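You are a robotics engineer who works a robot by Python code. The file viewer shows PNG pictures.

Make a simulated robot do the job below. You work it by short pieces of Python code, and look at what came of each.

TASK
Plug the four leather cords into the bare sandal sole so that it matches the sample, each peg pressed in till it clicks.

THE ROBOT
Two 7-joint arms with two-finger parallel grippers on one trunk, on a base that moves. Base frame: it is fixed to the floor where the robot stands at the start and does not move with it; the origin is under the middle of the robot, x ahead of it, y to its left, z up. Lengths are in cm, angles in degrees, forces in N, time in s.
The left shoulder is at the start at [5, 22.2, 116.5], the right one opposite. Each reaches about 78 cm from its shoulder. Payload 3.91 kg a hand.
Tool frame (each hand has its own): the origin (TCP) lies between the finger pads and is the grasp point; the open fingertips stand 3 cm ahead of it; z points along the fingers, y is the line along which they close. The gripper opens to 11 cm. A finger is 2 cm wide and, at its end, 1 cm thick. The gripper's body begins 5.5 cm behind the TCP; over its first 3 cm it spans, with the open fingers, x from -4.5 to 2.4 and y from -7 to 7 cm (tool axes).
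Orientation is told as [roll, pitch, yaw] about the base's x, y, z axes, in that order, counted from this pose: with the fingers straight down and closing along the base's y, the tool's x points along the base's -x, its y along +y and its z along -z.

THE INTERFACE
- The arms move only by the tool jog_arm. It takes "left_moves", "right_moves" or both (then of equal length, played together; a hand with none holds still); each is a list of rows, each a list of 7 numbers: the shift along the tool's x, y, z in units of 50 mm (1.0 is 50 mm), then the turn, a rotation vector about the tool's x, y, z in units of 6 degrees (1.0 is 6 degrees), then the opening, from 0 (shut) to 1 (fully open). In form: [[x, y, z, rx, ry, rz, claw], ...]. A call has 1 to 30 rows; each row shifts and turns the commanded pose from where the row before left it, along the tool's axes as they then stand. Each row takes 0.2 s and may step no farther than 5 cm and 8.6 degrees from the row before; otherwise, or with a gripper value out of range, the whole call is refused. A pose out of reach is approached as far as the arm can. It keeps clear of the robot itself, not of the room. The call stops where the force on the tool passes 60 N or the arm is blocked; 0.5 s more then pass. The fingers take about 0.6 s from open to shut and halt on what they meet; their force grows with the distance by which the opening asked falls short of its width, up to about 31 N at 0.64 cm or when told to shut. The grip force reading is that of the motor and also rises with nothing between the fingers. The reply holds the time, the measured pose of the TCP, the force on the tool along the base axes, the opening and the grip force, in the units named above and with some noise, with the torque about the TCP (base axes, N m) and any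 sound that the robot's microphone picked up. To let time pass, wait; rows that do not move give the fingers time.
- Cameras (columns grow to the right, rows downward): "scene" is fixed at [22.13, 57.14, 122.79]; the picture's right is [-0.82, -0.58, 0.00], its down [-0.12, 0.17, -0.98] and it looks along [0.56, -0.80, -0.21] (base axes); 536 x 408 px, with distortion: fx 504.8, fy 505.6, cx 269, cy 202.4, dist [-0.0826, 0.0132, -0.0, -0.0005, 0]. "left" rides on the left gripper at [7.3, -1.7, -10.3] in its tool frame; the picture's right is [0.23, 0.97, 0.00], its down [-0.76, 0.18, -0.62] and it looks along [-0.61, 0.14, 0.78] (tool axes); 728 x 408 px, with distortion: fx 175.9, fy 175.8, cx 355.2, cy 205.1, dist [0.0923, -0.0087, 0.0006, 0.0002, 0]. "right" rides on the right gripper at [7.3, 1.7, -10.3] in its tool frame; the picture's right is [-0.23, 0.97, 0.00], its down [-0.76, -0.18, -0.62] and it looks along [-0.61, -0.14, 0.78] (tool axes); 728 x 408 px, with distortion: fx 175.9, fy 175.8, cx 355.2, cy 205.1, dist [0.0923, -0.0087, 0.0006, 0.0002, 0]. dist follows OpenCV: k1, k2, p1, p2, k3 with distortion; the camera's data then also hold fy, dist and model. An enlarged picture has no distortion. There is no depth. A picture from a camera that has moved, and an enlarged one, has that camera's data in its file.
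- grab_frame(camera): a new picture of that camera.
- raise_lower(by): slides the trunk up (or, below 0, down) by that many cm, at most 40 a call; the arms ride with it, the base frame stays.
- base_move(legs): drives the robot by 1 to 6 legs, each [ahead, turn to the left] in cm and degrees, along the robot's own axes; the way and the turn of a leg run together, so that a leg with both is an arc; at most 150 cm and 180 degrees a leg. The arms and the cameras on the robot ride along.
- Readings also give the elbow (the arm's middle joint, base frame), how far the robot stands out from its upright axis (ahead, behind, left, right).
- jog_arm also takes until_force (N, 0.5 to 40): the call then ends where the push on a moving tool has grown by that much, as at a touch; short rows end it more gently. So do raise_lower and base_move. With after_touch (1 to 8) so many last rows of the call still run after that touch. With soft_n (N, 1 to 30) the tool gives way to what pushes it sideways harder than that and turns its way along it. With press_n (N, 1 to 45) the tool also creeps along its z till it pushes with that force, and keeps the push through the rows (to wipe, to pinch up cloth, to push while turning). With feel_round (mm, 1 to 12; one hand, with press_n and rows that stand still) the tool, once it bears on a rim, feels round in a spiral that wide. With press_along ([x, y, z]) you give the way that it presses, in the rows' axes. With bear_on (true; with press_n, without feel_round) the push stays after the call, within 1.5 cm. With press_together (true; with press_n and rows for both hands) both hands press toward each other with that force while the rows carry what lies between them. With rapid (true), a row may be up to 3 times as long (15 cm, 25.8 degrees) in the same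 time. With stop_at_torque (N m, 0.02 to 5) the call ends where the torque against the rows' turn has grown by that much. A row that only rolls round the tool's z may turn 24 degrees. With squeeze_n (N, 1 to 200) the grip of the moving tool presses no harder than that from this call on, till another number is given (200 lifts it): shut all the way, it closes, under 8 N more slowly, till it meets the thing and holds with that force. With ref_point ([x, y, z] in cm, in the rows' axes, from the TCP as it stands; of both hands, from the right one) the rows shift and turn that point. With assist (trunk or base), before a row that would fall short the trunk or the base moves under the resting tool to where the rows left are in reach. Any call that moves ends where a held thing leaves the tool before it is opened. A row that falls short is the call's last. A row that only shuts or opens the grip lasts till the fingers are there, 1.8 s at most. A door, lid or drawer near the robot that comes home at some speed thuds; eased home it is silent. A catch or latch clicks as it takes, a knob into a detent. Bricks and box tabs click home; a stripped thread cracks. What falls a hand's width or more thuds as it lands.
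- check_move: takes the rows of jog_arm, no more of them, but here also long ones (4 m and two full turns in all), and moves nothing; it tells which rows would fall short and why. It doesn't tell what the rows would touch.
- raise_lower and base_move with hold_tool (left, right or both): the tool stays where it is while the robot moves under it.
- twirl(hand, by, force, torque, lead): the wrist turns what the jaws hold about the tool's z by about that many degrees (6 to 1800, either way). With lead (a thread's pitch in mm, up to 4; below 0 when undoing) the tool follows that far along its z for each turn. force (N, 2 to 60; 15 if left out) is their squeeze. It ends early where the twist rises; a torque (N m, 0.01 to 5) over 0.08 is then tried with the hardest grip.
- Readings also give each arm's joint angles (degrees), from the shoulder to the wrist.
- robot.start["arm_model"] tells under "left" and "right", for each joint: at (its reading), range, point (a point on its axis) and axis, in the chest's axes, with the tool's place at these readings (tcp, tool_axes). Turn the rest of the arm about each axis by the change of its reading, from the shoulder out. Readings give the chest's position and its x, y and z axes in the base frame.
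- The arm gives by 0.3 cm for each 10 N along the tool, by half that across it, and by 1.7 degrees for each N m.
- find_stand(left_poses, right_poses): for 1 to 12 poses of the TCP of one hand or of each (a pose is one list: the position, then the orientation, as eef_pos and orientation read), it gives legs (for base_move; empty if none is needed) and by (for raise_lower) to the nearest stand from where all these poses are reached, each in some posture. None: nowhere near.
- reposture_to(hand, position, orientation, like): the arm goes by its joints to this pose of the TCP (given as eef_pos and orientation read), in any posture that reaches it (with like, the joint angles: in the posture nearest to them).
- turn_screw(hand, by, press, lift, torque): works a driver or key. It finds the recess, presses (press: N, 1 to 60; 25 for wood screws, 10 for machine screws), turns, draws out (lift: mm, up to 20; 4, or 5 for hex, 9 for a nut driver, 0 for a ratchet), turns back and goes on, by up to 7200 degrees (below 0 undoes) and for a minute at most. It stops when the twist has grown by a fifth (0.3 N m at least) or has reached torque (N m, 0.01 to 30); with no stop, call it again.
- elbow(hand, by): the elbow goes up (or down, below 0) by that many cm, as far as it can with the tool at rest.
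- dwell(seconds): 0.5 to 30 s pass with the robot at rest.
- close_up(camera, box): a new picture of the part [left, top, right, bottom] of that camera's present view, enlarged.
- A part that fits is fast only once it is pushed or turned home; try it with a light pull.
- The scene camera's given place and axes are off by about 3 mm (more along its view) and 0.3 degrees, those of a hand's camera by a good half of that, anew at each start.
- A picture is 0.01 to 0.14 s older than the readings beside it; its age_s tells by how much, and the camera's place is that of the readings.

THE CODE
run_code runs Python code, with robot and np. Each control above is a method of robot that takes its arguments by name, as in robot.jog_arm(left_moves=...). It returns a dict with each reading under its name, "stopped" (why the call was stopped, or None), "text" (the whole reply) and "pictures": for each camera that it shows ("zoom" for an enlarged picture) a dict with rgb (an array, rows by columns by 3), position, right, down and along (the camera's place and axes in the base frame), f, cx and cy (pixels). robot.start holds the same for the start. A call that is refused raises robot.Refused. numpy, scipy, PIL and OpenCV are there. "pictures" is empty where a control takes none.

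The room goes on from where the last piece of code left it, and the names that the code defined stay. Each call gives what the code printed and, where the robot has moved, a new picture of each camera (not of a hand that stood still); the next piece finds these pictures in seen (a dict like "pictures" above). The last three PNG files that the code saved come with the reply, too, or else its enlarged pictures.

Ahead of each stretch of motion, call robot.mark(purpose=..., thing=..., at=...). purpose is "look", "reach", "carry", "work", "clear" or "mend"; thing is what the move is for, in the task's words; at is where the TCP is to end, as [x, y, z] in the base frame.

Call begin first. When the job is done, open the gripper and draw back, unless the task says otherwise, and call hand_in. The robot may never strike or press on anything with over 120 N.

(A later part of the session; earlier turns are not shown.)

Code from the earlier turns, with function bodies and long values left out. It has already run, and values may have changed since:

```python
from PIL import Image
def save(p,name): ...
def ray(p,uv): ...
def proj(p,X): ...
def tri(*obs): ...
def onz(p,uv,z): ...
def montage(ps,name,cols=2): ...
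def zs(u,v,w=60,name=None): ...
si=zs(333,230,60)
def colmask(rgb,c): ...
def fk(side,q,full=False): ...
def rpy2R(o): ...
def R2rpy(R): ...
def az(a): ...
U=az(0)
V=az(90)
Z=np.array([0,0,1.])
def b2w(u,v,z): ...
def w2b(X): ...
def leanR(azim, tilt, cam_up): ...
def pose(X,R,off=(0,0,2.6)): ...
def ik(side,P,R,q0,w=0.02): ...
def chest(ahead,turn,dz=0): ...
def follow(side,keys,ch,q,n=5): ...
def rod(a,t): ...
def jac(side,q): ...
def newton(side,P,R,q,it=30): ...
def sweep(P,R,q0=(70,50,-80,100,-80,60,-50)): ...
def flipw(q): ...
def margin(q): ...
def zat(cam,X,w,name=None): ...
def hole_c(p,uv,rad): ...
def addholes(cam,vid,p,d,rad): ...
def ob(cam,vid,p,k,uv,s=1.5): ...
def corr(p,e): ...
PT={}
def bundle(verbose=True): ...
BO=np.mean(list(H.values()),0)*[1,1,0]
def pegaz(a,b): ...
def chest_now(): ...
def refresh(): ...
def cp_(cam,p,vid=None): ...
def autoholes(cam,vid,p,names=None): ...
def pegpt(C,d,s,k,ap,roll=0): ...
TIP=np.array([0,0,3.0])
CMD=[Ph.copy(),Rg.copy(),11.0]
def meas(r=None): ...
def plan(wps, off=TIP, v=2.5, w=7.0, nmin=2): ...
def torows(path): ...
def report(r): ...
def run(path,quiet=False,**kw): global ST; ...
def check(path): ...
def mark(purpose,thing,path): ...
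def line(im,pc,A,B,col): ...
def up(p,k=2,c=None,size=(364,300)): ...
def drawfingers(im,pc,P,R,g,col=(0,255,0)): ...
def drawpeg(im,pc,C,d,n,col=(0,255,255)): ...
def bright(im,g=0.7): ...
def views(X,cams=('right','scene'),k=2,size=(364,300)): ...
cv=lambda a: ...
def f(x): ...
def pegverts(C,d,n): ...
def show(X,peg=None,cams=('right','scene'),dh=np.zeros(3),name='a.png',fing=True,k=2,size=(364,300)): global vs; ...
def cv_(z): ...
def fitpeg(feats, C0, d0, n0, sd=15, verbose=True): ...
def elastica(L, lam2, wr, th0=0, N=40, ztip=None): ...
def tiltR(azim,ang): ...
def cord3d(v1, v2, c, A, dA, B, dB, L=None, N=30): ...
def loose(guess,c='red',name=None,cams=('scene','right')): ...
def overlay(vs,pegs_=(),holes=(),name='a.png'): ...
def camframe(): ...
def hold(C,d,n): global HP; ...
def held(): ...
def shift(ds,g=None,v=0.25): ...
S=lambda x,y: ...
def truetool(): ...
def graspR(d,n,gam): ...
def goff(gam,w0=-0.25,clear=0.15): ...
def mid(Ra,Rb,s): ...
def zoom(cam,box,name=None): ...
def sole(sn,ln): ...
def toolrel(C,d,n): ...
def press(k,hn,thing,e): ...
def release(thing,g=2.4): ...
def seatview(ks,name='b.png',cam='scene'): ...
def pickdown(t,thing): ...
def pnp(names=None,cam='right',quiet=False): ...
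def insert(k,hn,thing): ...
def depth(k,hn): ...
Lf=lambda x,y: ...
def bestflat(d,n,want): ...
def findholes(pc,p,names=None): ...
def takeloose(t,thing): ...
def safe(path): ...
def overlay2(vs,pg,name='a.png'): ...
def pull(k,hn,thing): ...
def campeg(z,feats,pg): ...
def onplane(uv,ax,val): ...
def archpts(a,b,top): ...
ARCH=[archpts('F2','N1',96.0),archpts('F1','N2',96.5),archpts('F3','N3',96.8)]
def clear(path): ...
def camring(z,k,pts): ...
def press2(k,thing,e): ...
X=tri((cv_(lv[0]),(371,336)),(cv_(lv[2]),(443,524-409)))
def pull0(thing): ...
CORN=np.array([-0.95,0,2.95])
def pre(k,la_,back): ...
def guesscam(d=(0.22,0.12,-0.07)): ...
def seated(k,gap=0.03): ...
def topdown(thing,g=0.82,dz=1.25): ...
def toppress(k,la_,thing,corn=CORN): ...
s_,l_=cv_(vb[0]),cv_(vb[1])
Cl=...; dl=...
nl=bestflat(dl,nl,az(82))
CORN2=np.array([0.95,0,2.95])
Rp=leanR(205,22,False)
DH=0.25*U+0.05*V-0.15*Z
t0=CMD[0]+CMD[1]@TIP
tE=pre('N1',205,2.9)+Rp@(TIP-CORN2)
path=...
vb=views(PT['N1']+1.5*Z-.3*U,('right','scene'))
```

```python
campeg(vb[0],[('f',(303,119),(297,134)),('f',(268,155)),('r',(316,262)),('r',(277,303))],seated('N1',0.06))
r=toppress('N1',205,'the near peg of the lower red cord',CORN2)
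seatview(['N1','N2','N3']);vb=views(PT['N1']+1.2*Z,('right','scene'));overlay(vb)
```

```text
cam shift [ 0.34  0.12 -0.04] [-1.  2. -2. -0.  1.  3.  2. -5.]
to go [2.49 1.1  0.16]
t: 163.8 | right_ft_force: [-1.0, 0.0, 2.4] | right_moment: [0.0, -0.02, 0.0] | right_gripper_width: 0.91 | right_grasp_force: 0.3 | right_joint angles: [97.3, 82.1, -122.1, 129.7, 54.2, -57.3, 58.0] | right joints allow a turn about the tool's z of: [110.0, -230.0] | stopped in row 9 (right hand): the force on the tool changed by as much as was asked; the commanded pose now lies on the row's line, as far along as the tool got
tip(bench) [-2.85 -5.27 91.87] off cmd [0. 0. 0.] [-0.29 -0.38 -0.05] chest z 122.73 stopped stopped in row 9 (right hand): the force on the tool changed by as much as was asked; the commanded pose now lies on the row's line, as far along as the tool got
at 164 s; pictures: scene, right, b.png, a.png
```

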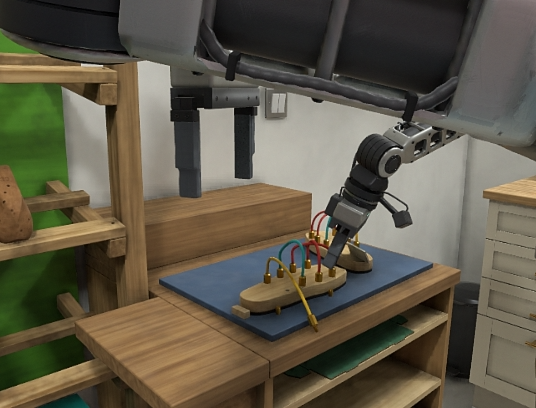

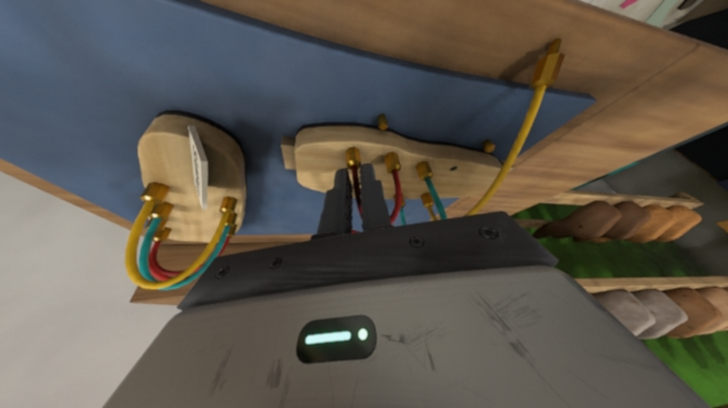

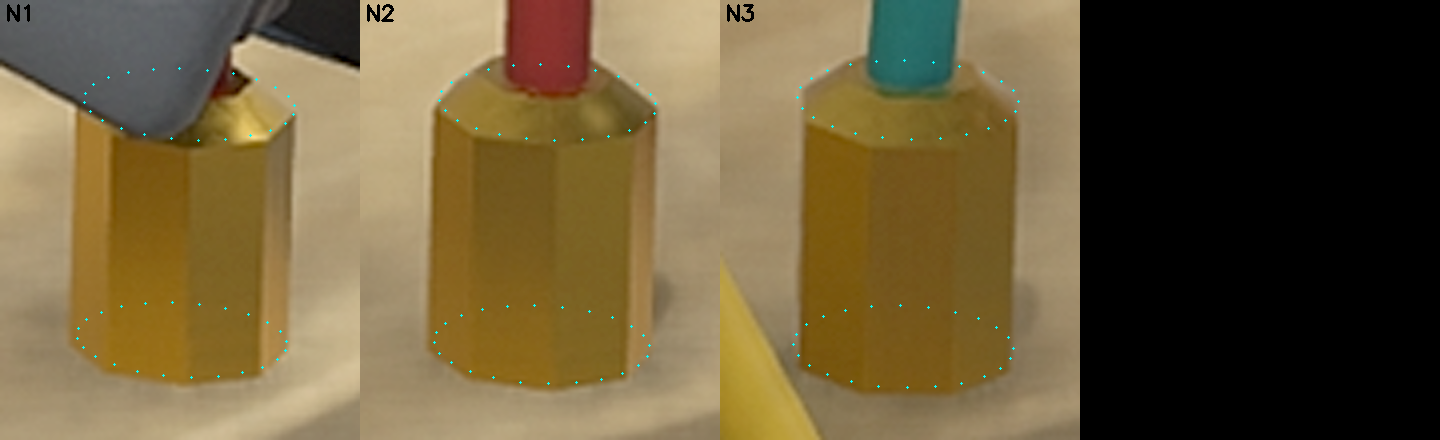

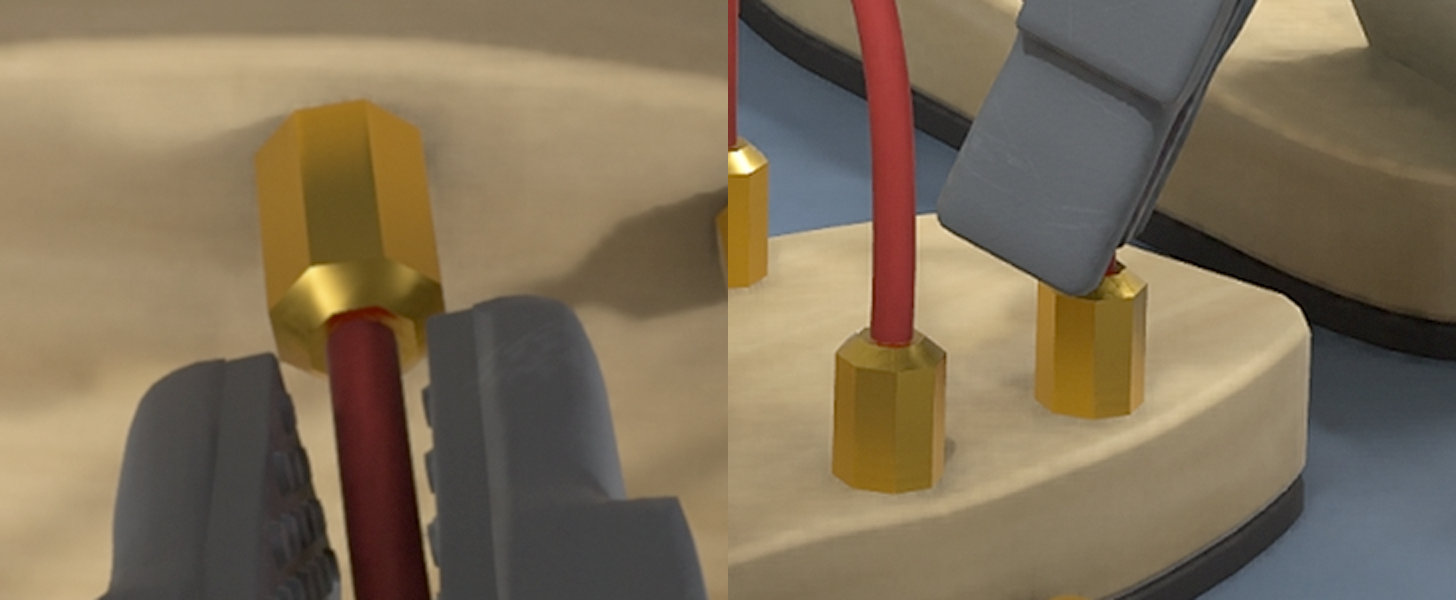

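```python
R2=graspR(dl,nl,44);print(w2b(BO+R2.T));G2=np.array([0.15,0,3.12]);DH=0.25*U+0.05*V-0.15*Z
t0=CMD[0]+CMD[1]@G2
path=plan([(t0+0.4*Z+0.4*az(205),CMD[1],0.9),(t0+0.5*Z+2.9*az(205),mid(CMD[1],R2,.1),1.0),(b2w(-9,-1,92.6),mid(CMD[1],R2,.55),2.2),(Cl-DH-5.0*R2[:,2]-1.2*V,mid(CMD[1],R2,.95),2.6),(Cl-DH-3.3*R2[:,2],R2,2.6)],off=G2,v=1.5)
clear([(p+DH,R,g) for p,R,g in path])
safe(path);mark('reach','the yellow cord, second peg',path);r=run(path)
guesscam((0.33,0.15,-0.06))
vb=views(Cl,('right','scene'));overlay(vb,[(Cl,dl,nl)])
t=toolrel(Cl,dl,nl)
```

```text
[[-0.99  0.07 -0.11]
 [ 0.06  1.    0.04]
 [ 0.11  0.04 -0.99]]
clearance [0.2, 0.5, 1.3, 1.8, 2.4, 3.4, 4.0, 4.3, 5.0, 6.0, 6.5, 7.1, 7.3, 7.1]
t: 166.9 | right_ft_force: [0.1, 0.5, 0.0] | right_moment: [0.03, 0.03, 0.01] | right_gripper_width: 2.47 | right_grasp_force: 0.1 | right_joint angles: [90.8, 49.0, -113.1, 124.6, 70.3, -70.8, 107.9] | right joints allow a turn about the tool's z of: [70.0, -290.0]
tip(bench) [-10.26   7.06  90.46] off cmd [ 0.14 -0.05 -0.36] [-0.27 -0.03 -0.14] chest z 122.6 stopped None
peg in tool [0.41 0.08 6.17] dir [0.7  0.   0.72] flat [-0.  1. -0.] | true-cmd [ 0.52 -0.03 -0.37] [-0.12 -0.05 -0.01]
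at 167 s; pictures: scene, right, a.png
```

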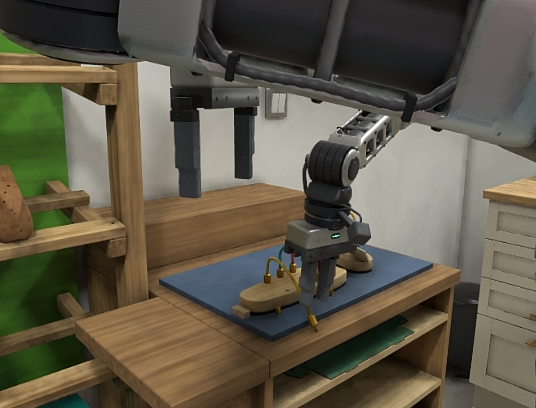

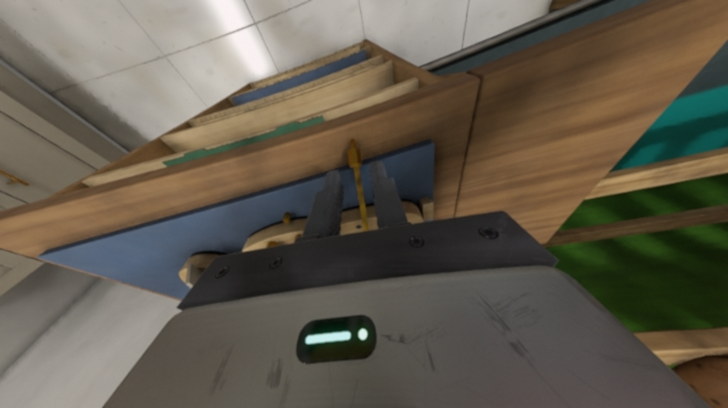

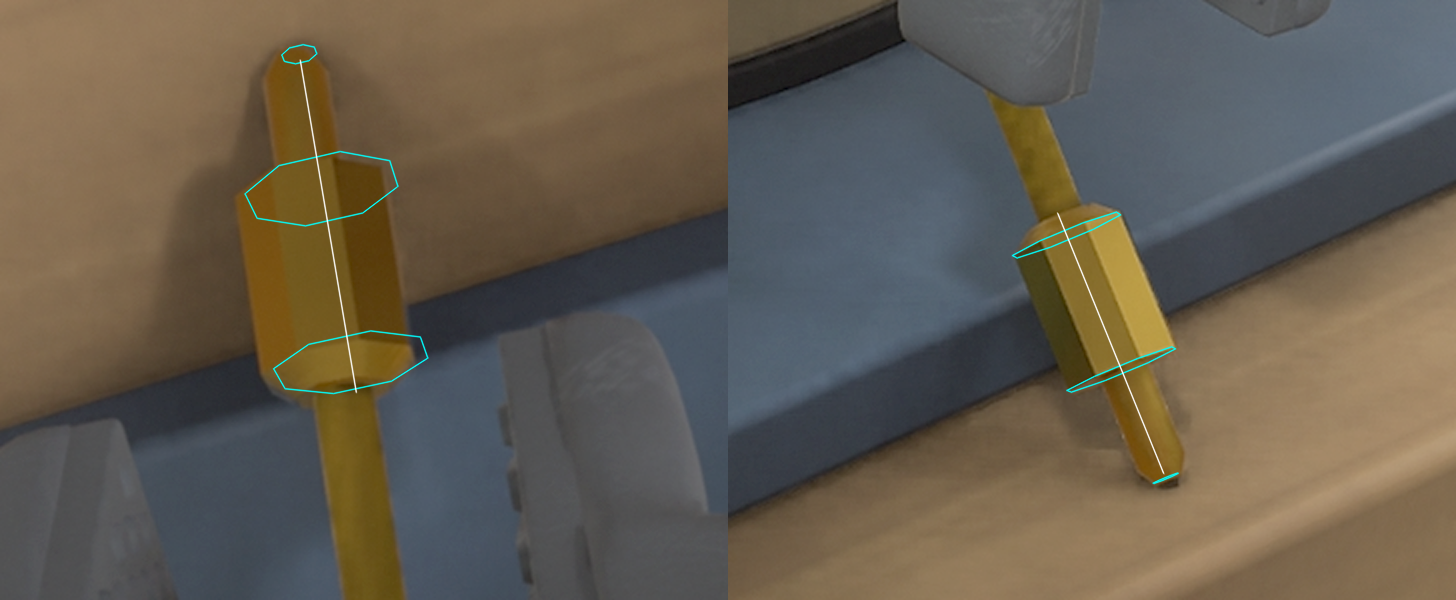

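```python
campeg(vb[0],[('f',(270,170),(279,165)),('f',(331,155)),('f',(381,165)),('f',(236,199)),('r',(295,351)),('r',(358,338)),('r',(408,345)),('r',(261,376))],(Cl,dl,nl))
t=toolrel(Cl,dl,nl)
takeloose(t,'the yellow cord, second peg')
Rt=leanR(183,44,False);DH=0.35*U-0.05*V-0.3*Z
t0=CMD[0]+CMD[1]@G2
path=plan([(t0+3.0*Z+0.5*U,mid(CMD[1],Rt,.3),0),(t0+5.2*Z+3.8*U-1.0*V,mid(CMD[1],Rt,.7),0),(PT['N4']-DH+2.55*Z,Rt,0)],off=G2,v=1.1)
clear([(p+DH,R,g) for p,R,g in path])
safe(path);mark('carry','the yellow cord, second peg',path);r=run(path)
sole(['N4'],['N4']) if False else None
pnp(['N4'])
P,R=truetool();pg=(P+R@G2,R@np.array([.695,0,.719]),R[:,1])
vb=views(PT['N4']+1.3*Z,('right','scene','left'));overlay(vb,[pg],['N4'])
```

```text
cam shift [ 0.36  0.24 -0.16] [-2.  1. -2.  2. -2.  1. -2. -0.  2. -0.  2. -1.  2. -2.  1. -1.]
peg in tool [ 0.42 -0.    6.06] dir [0.7  0.   0.72] flat [-0.  1. -0.] | true-cmd [ 0.56  0.06 -0.48] [-0.18 -0.02  0.09]
t: 169.5 | right_ft_force: [0.4, -0.5, 0.0] | right_mean force: [0.06, -0.08, 0.38] | right_moment: [0.0, 0.0, 0.0] | right_gripper_width: 1.09 | right_grasp_force: 31.1 | right_joint angles: [87.7, 47.5, -115.5, 122.3, 66.2, -67.7, 109.0] | right joints allow a turn about the tool's z of: [70.0, -290.0]
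tip(bench) [-10.39   7.16  87.91] off cmd [-0.05 -0.05  0.04] [-0.02  0.11 -0.12] chest z 122.62 stopped None
clearance [6.0, 7.0, 7.2, 6.9, 6.2, 5.3, 4.3, 3.5, 2.8, 2.2, 1.8, 1.4]
t: 172.2 | right_ft_force: [-0.4, 0.2, -0.7] | right_moment: [0.04, -0.02, 0.0] | right_gripper_width: 1.09 | right_grasp_force: 30.9 | right_joint angles: [89.9, 46.5, -125.4, 131.6, 24.5, -85.6, 122.8] | right joints allow a turn about the tool's z of: [140.0, -310.0]
tip(bench) [-2.75  5.13 92.48] off cmd [-0.12 -0.17 -0.09] [-0.21  0.03  0.19] chest z 122.8 stopped None
pnp shift [ 0.21  0.2  -0.09] rot [0.02 0.03 0.01] [('N4', [0.0, -0.0])]
at 172 s; pictures: scene, right, a.png
```

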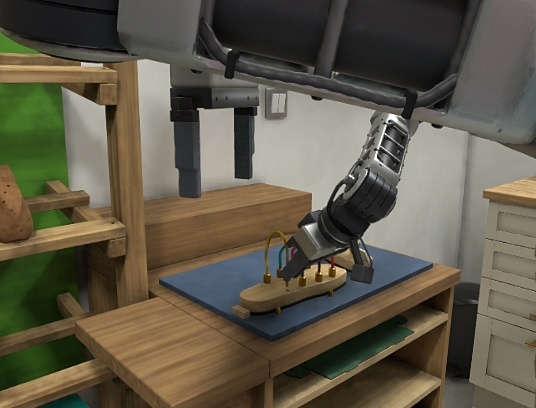

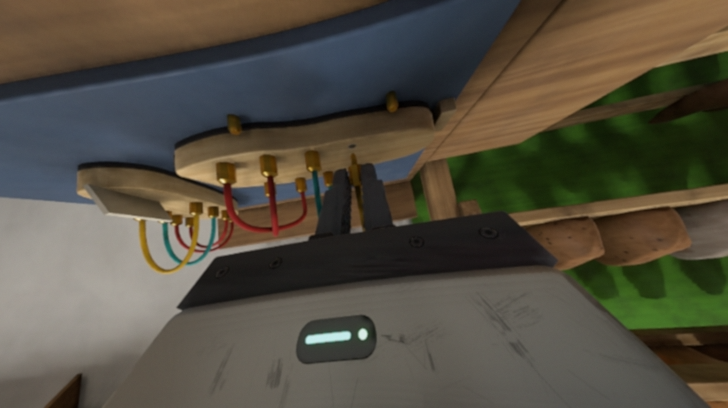

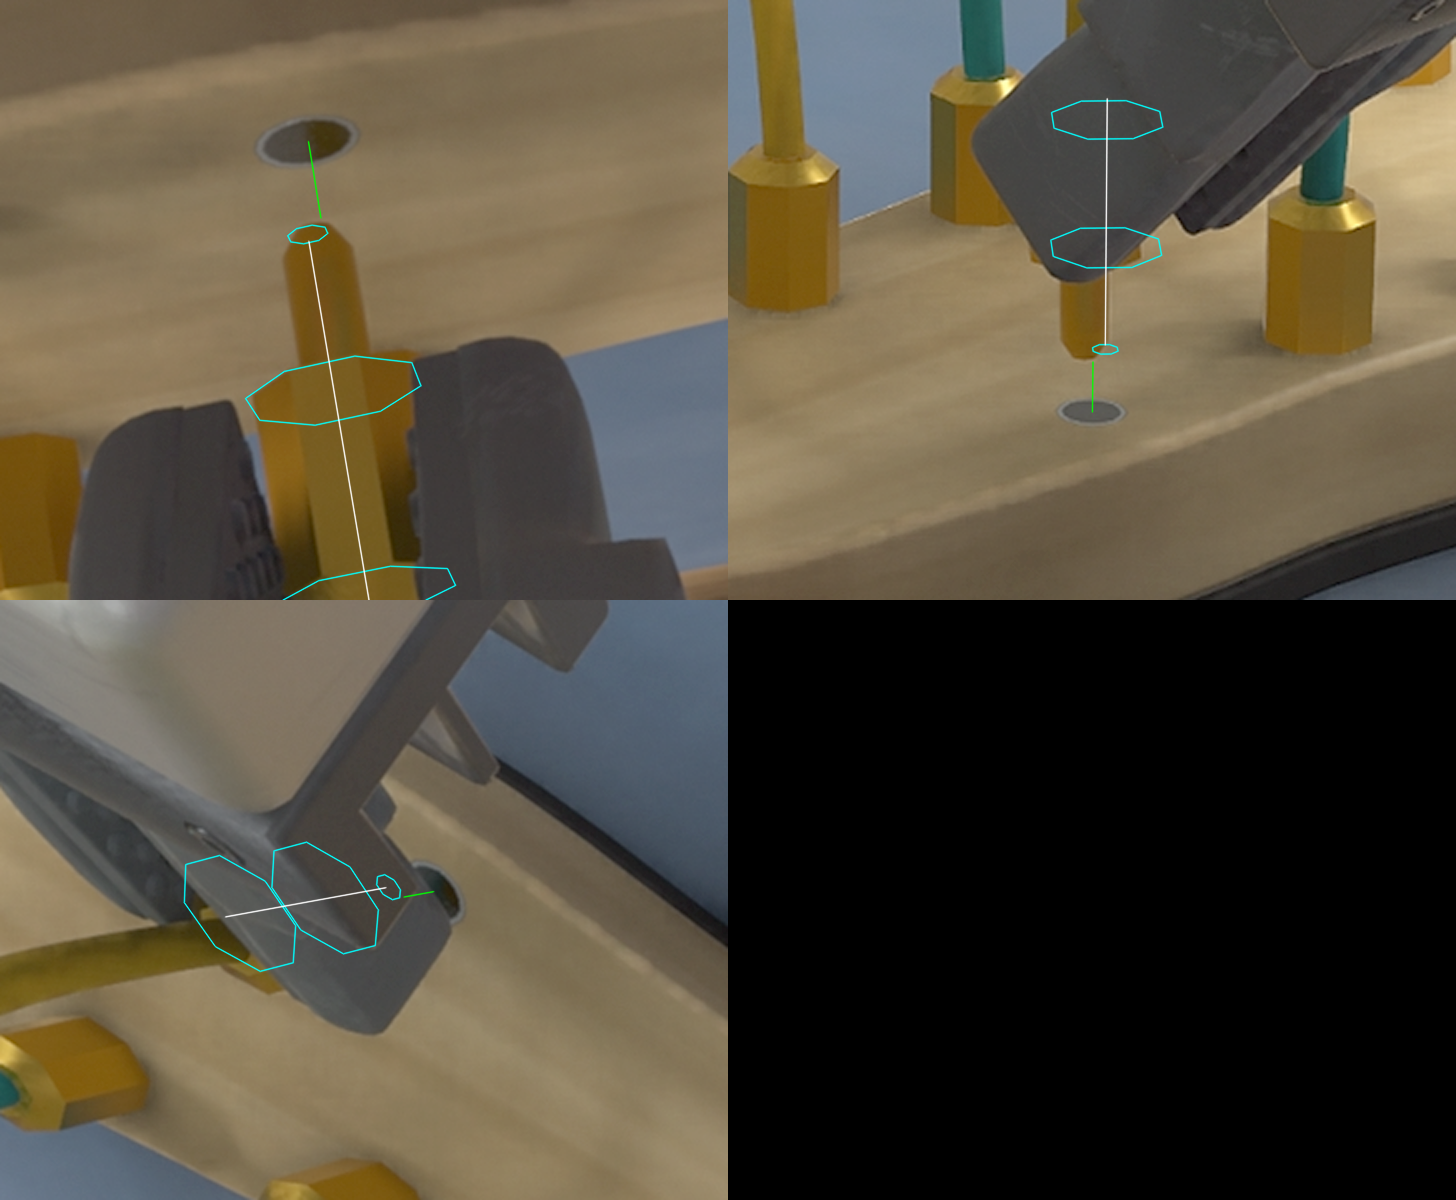

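```python
h,s_=cv_(vb[0]),cv_(vb[1])
Ch,dh_,nh=fitpeg([(h,'f',(289,368)),(h,'f',(360,351)),(h,'f',(253,397)),(h,'r',(321,577)),(h,'r',(393,562)),(h,1.95,(317,229)),(s_,1.95,S(1084,354)),(s_,'a',S(1085,300))],*pg,sd=3)
toolrel(Ch,dh_,nh);e=PT['N4']-Ch-1.95*dh_;print('hole-tip',w2b(BO+e))
def press2(k,thing,e):
    path=shift([e*[1,1,0.5],e-0.5*Z],v=0.2);mark('work',thing,path);r=run(path,until_force=7.0)
    if r['stopped'] or r['right_ft_force'][2]>5: return False
    path=shift([-1.5*Z],v=0.15);mark('work',thing,path);r=run(path,until_force=26.0)
    return 'heard' in r
if np.linalg.norm(e[:2])<0.25 and dh_[2]<-0.999:
    ok=press2('N4','the yellow cord, second peg',e);print(ok)
    guesscam();vb2=views(PT['N4']+.7*Z,('right','scene'));overlay(vb2)
```

```text
peg centre [-2.14  5.21 92.1 ] tip [-2.18  5.23 90.15] dir [-0.02  0.01 -1.  ] azim 166.2 from vertical 1.4 roll -19.5 res [ 1.  1. -1.  3.  1. -3.  1. -1. -1. -1. -0.  1.  1.  1. -0.  0.]
peg in tool [0.03 0.02 3.41] dir [0.71 0.01 0.7 ] flat [ 0.02  1.   -0.04] | true-cmd [ 0.27 -0.15 -0.16] [-0.25  0.07  0.24]
hole-tip [-0.17  0.05 -0.61]
t: 173.8 | right_ft_force: [-0.8, 0.0, 3.1] | right_moment: [-0.04, -0.06, 0.0] | right_gripper_width: 1.09 | right_grasp_force: 31.0 | right_joint angles: [88.2, 45.5, -125.5, 130.4, 23.1, -85.8, 123.6] | right joints allow a turn about the tool's z of: [140.0, -310.0]
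tip(bench) [-2.78  5.18 91.65] off cmd [ 0.02 -0.19  0.19] [-0.28  0.04  0.12] chest z 122.81 stopped None
t: 176.3 | right_ft_force: [-3.2, -2.1, 15.4] | right_moment: [-0.17, -0.32, -0.08] | right_gripper_width: 1.09 | right_grasp_force: 30.7 | right_joint angles: [85.9, 44.9, -125.7, 129.3, 20.4, -86.3, 125.0] | right joints allow a turn about the tool's z of: [140.0, -310.0] | heard: snap
tip(bench) [-2.8   5.28 90.73] off cmd [-0.02 -0.08  0.72] [-0.11 -1.2  -0.33] chest z 122.81 stopped None
True
at 176 s; pictures: scene, right, a.png
```

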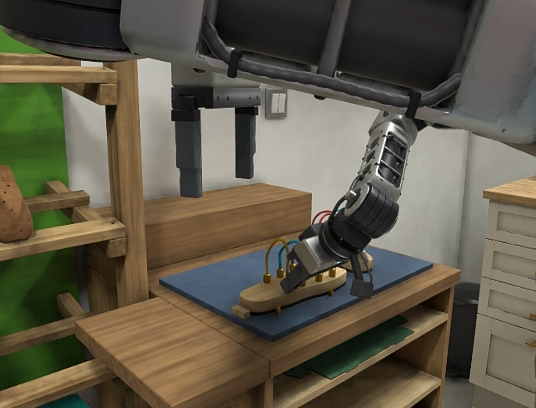

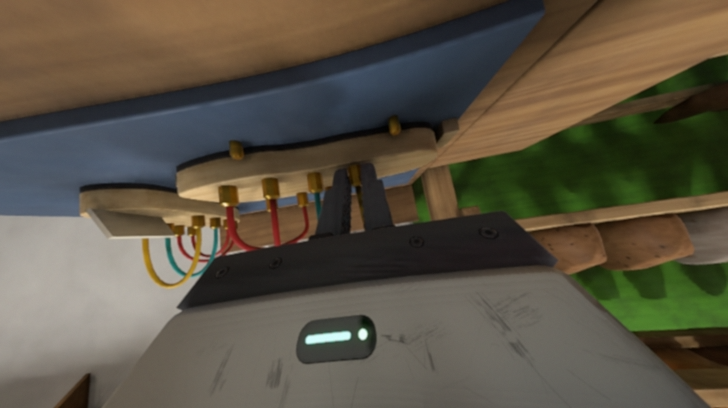

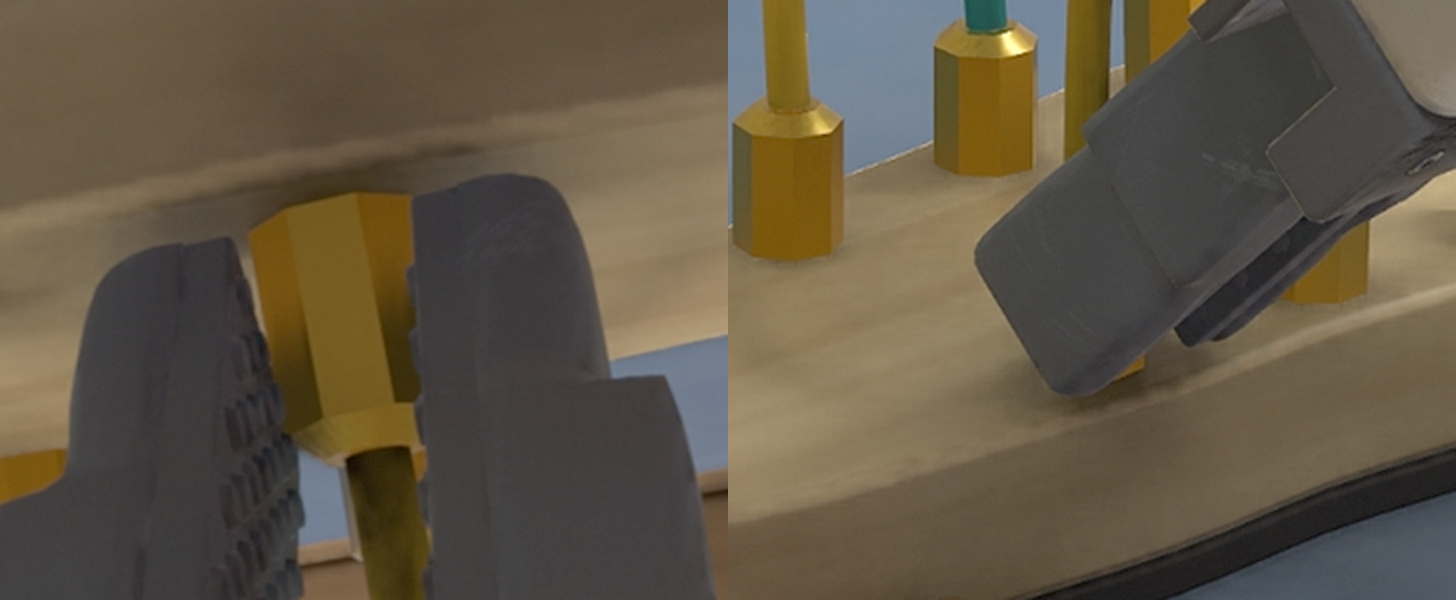

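```python
seatview(['N4','F4','F3'])
```

```text
at 176 s; pictures: b.png
```

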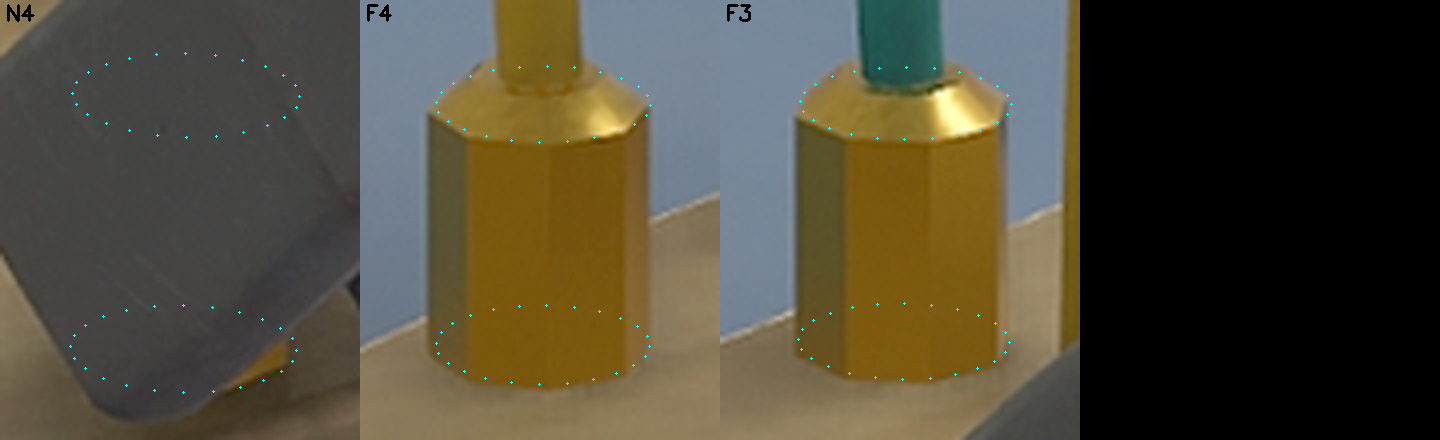

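```python
off=np.array([0.1,0,3.3]);t0=CMD[0]+CMD[1]@off
path=plan([(t0-0.4*Z-0.06*V-0.03*U,leanR(183,45.5,False),0)],off=off,v=0.15,w=1)
mark('work','the yellow cord, second peg',path);r=run(path,until_force=14.0)
seatview(['N4','F4','F3'])
```

```text
t: 177.7 | right_ft_force: [-3.5, -4.5, 20.6] | right_moment: [-0.16, -0.37, -0.13] | right_gripper_width: 1.09 | right_grasp_force: 31.2 | right_joint angles: [81.6, 45.7, -122.5, 129.0, 16.9, -88.7, 123.4] | right joints allow a turn about the tool's z of: [140.0, -310.0]
tip(bench) [-2.99  5.27 90.56] off cmd [-0.17 -0.01  0.95] [-0.21 -1.38 -0.3 ] chest z 122.64 stopped None
at 178 s; pictures: scene, b.png
```

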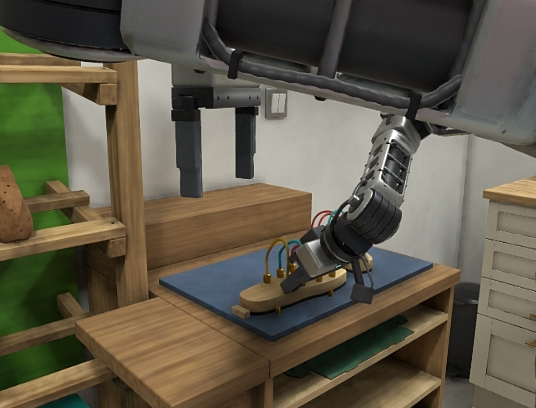

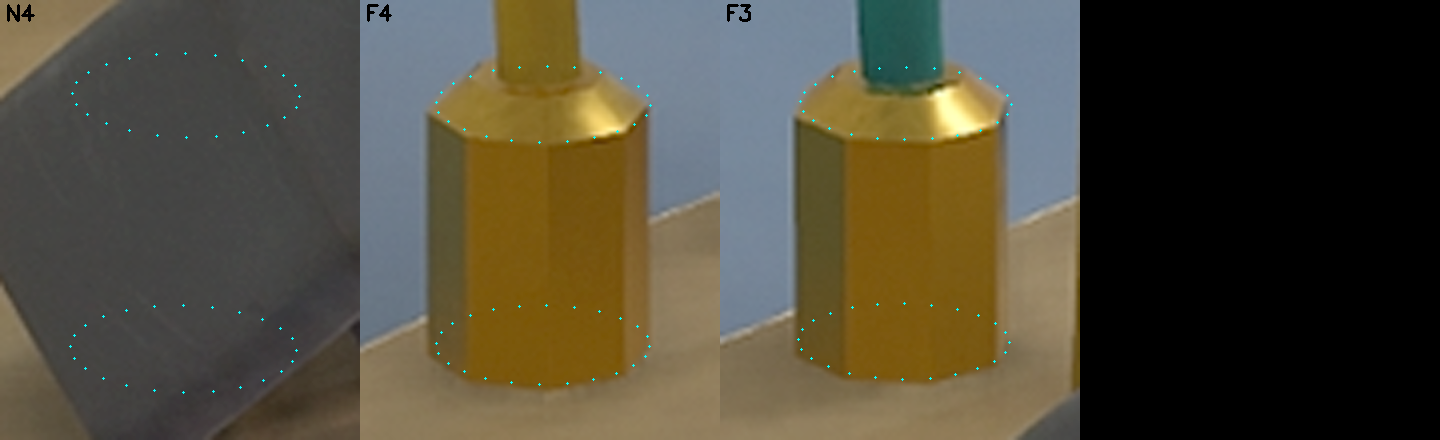

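```python
pull0('the yellow cord, second peg')
release('the yellow cord, second peg',2.2)
guesscam();vb2=views(PT['N4']+.7*Z,('right','scene'));overlay(vb2);seatview(['N4','N3'])
```

```text
pull [-0.02, 0.05, -1.79] None
at 180 s; pictures: scene, right, a.png, b.png
```

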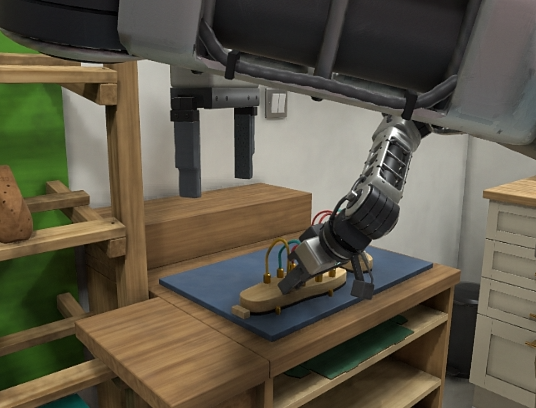

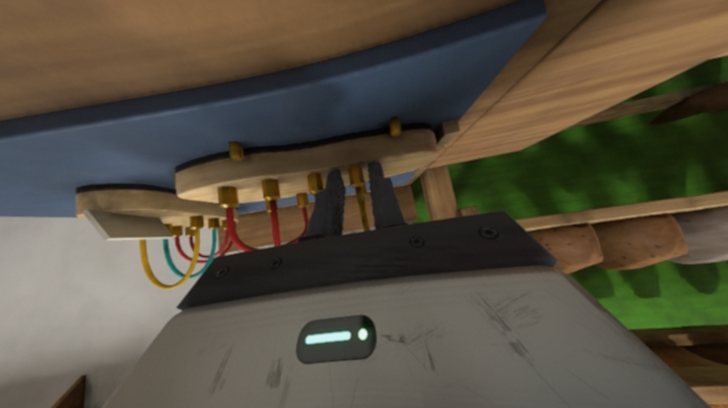

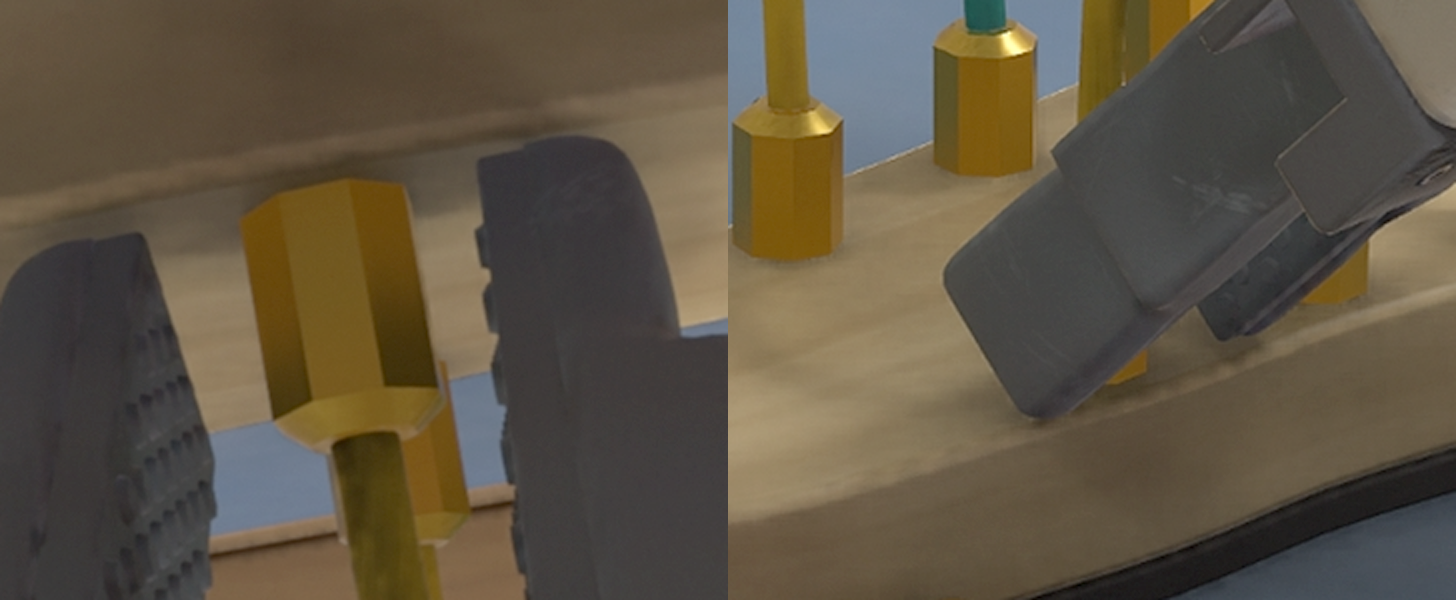

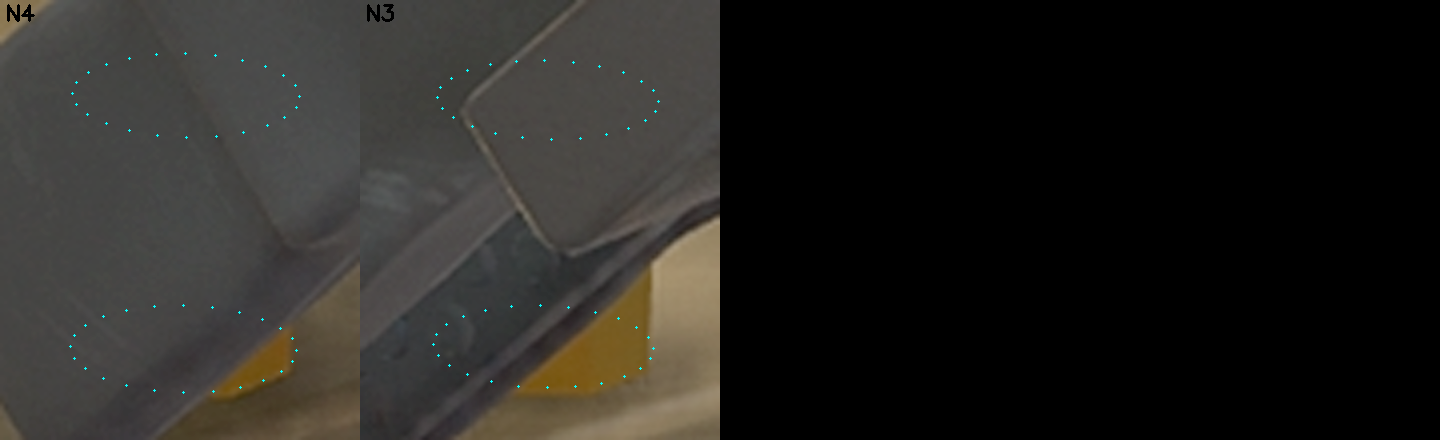

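```python
ARCH.append(archpts('F4','N4',98.0))
t0=CMD[0]+CMD[1]@TIP
path=plan([(t0+2.6*az(183)+1.3*Z,leanR(183,33,False),2.2),(b2w(-8.5,5,97),leanR(186,17,False),4),(b2w(-12,4,108),leanR(190,0,False),11)],v=2.0)
clear([(p+DH,R,g) for p,R,g in path])
safe(path);mark('clear','the finished sandal',path);r=run(path)
refresh()
seatview(['F1','F2','F3','F4','N1','N2','N3','N4'],'b.png')
za=zoom('scene',[228,195,388,330]);zl=zat('left',b2w(0,0,93),240);sj=zs(333,230,60)
Image.fromarray(za['rgb']).resize((1072,816),Image.LANCZOS).save('a.png')
montage([zl,si,sj],'c.png')
```

```text
clearance [0.9, 1.6, 2.5, 3.2, 4.2, 5.4, 6.8, 8.3, 9.9, 11.4, 13.0, 13.8]
t: 183.1 | right_ft_force: [-0.3, 0.8, 0.0] | right_moment: [0.03, 0.0, 0.0] | right_gripper_width: 10.98 | right_grasp_force: 0.0 | right_joint angles: [110.0, 57.8, -96.5, 128.4, 104.7, -91.4, 84.4] | right joints allow a turn about the tool's z of: [90.0, -260.0]
tip(bench) [-12.11   3.79 107.97] off cmd [-0.15 -0.2  -0.03] [ 0.2 -0.1 -0.2] chest z 122.65 stopped None
at 183 s; pictures: scene, right, b.png, a.png, c.png
```

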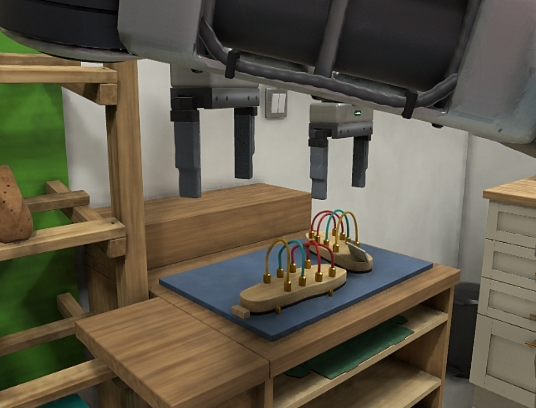

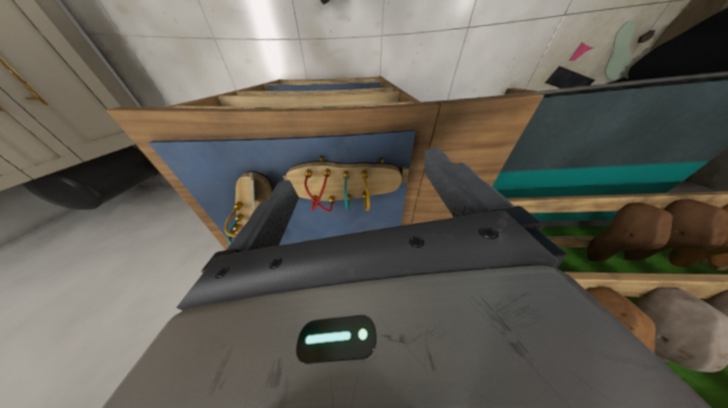

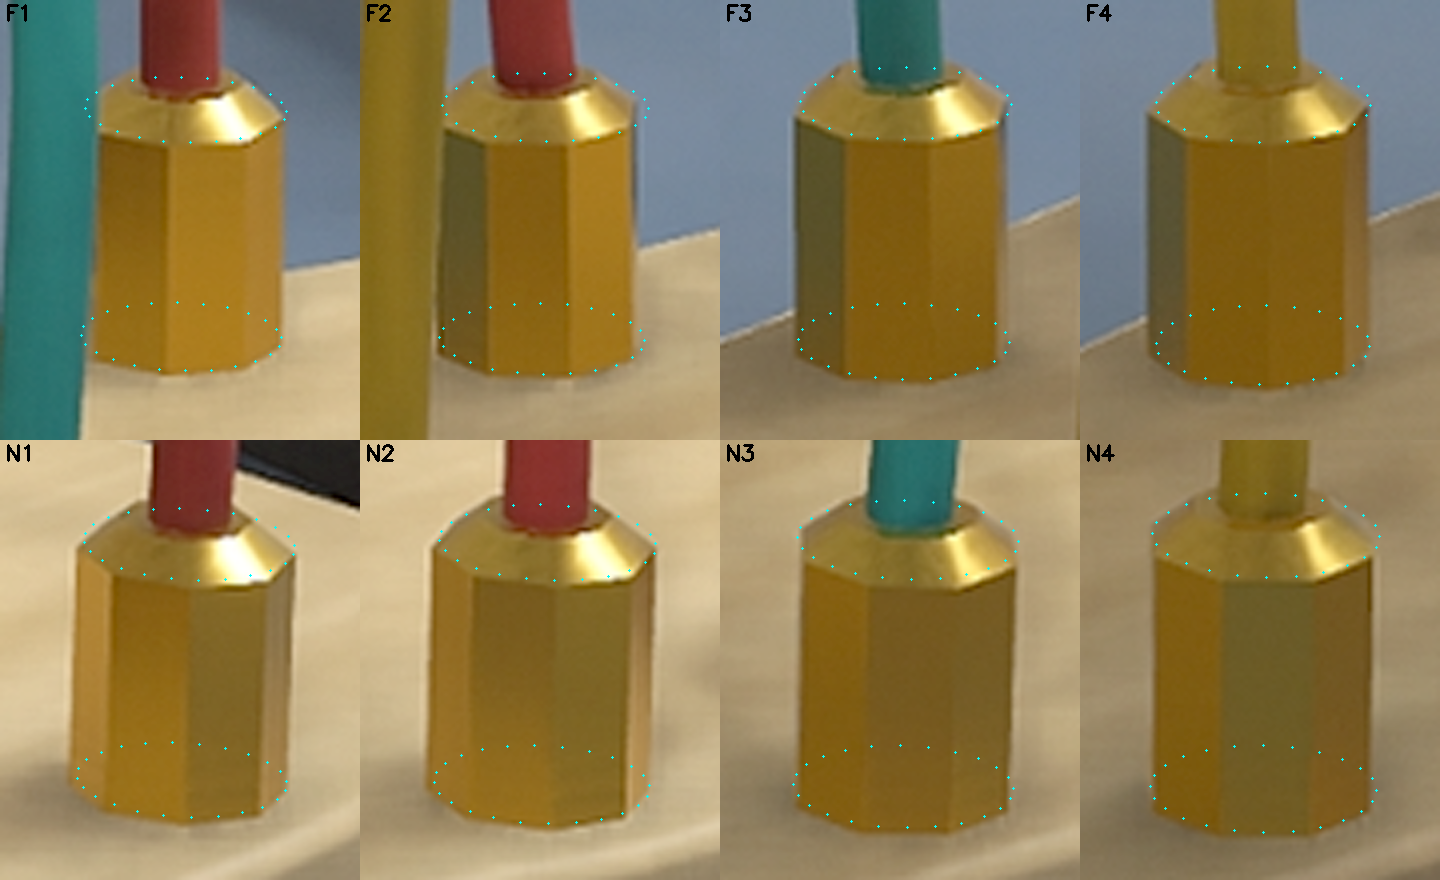

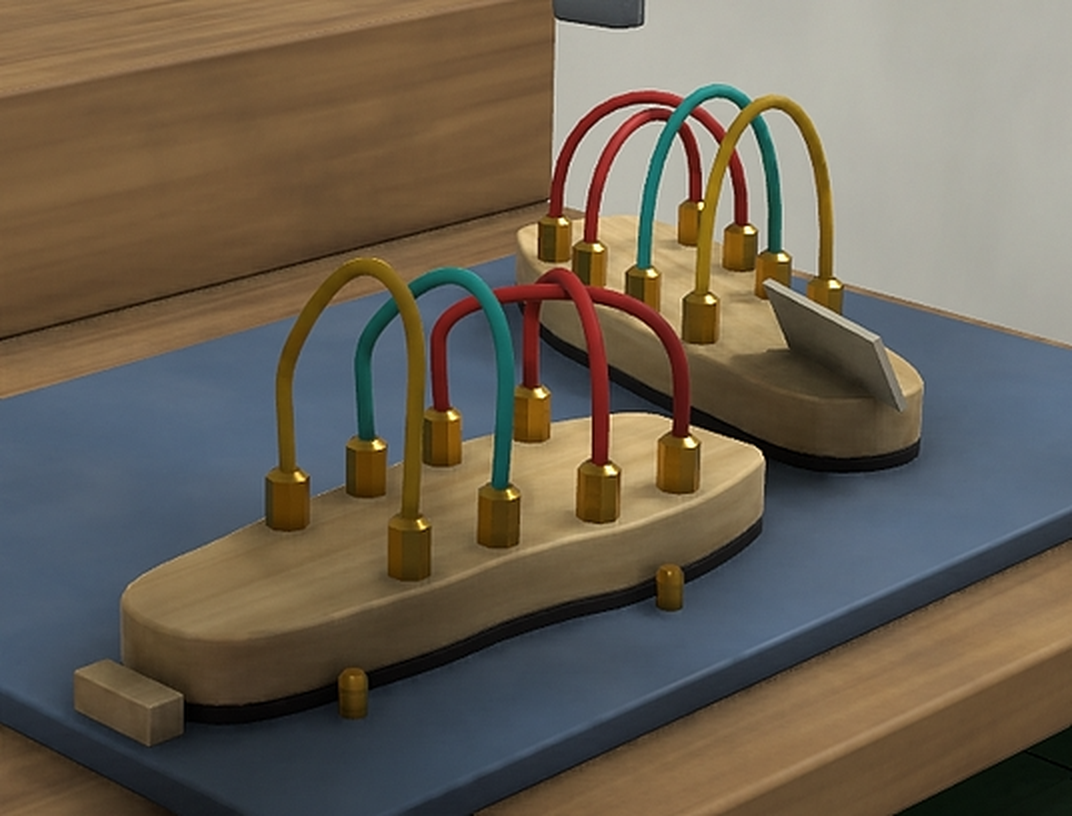

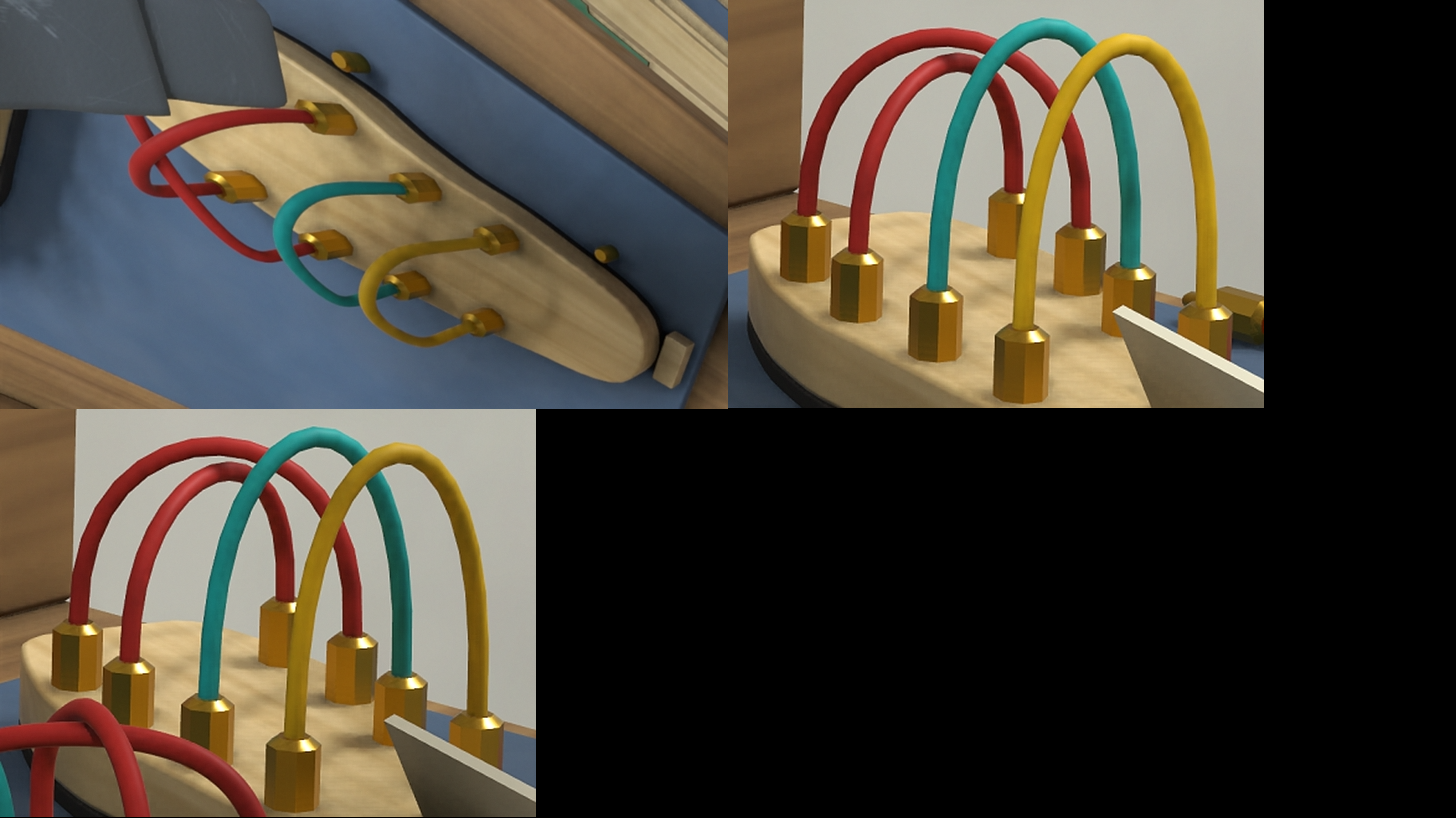

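Request:
hand_in()

```text
Handed in.
```

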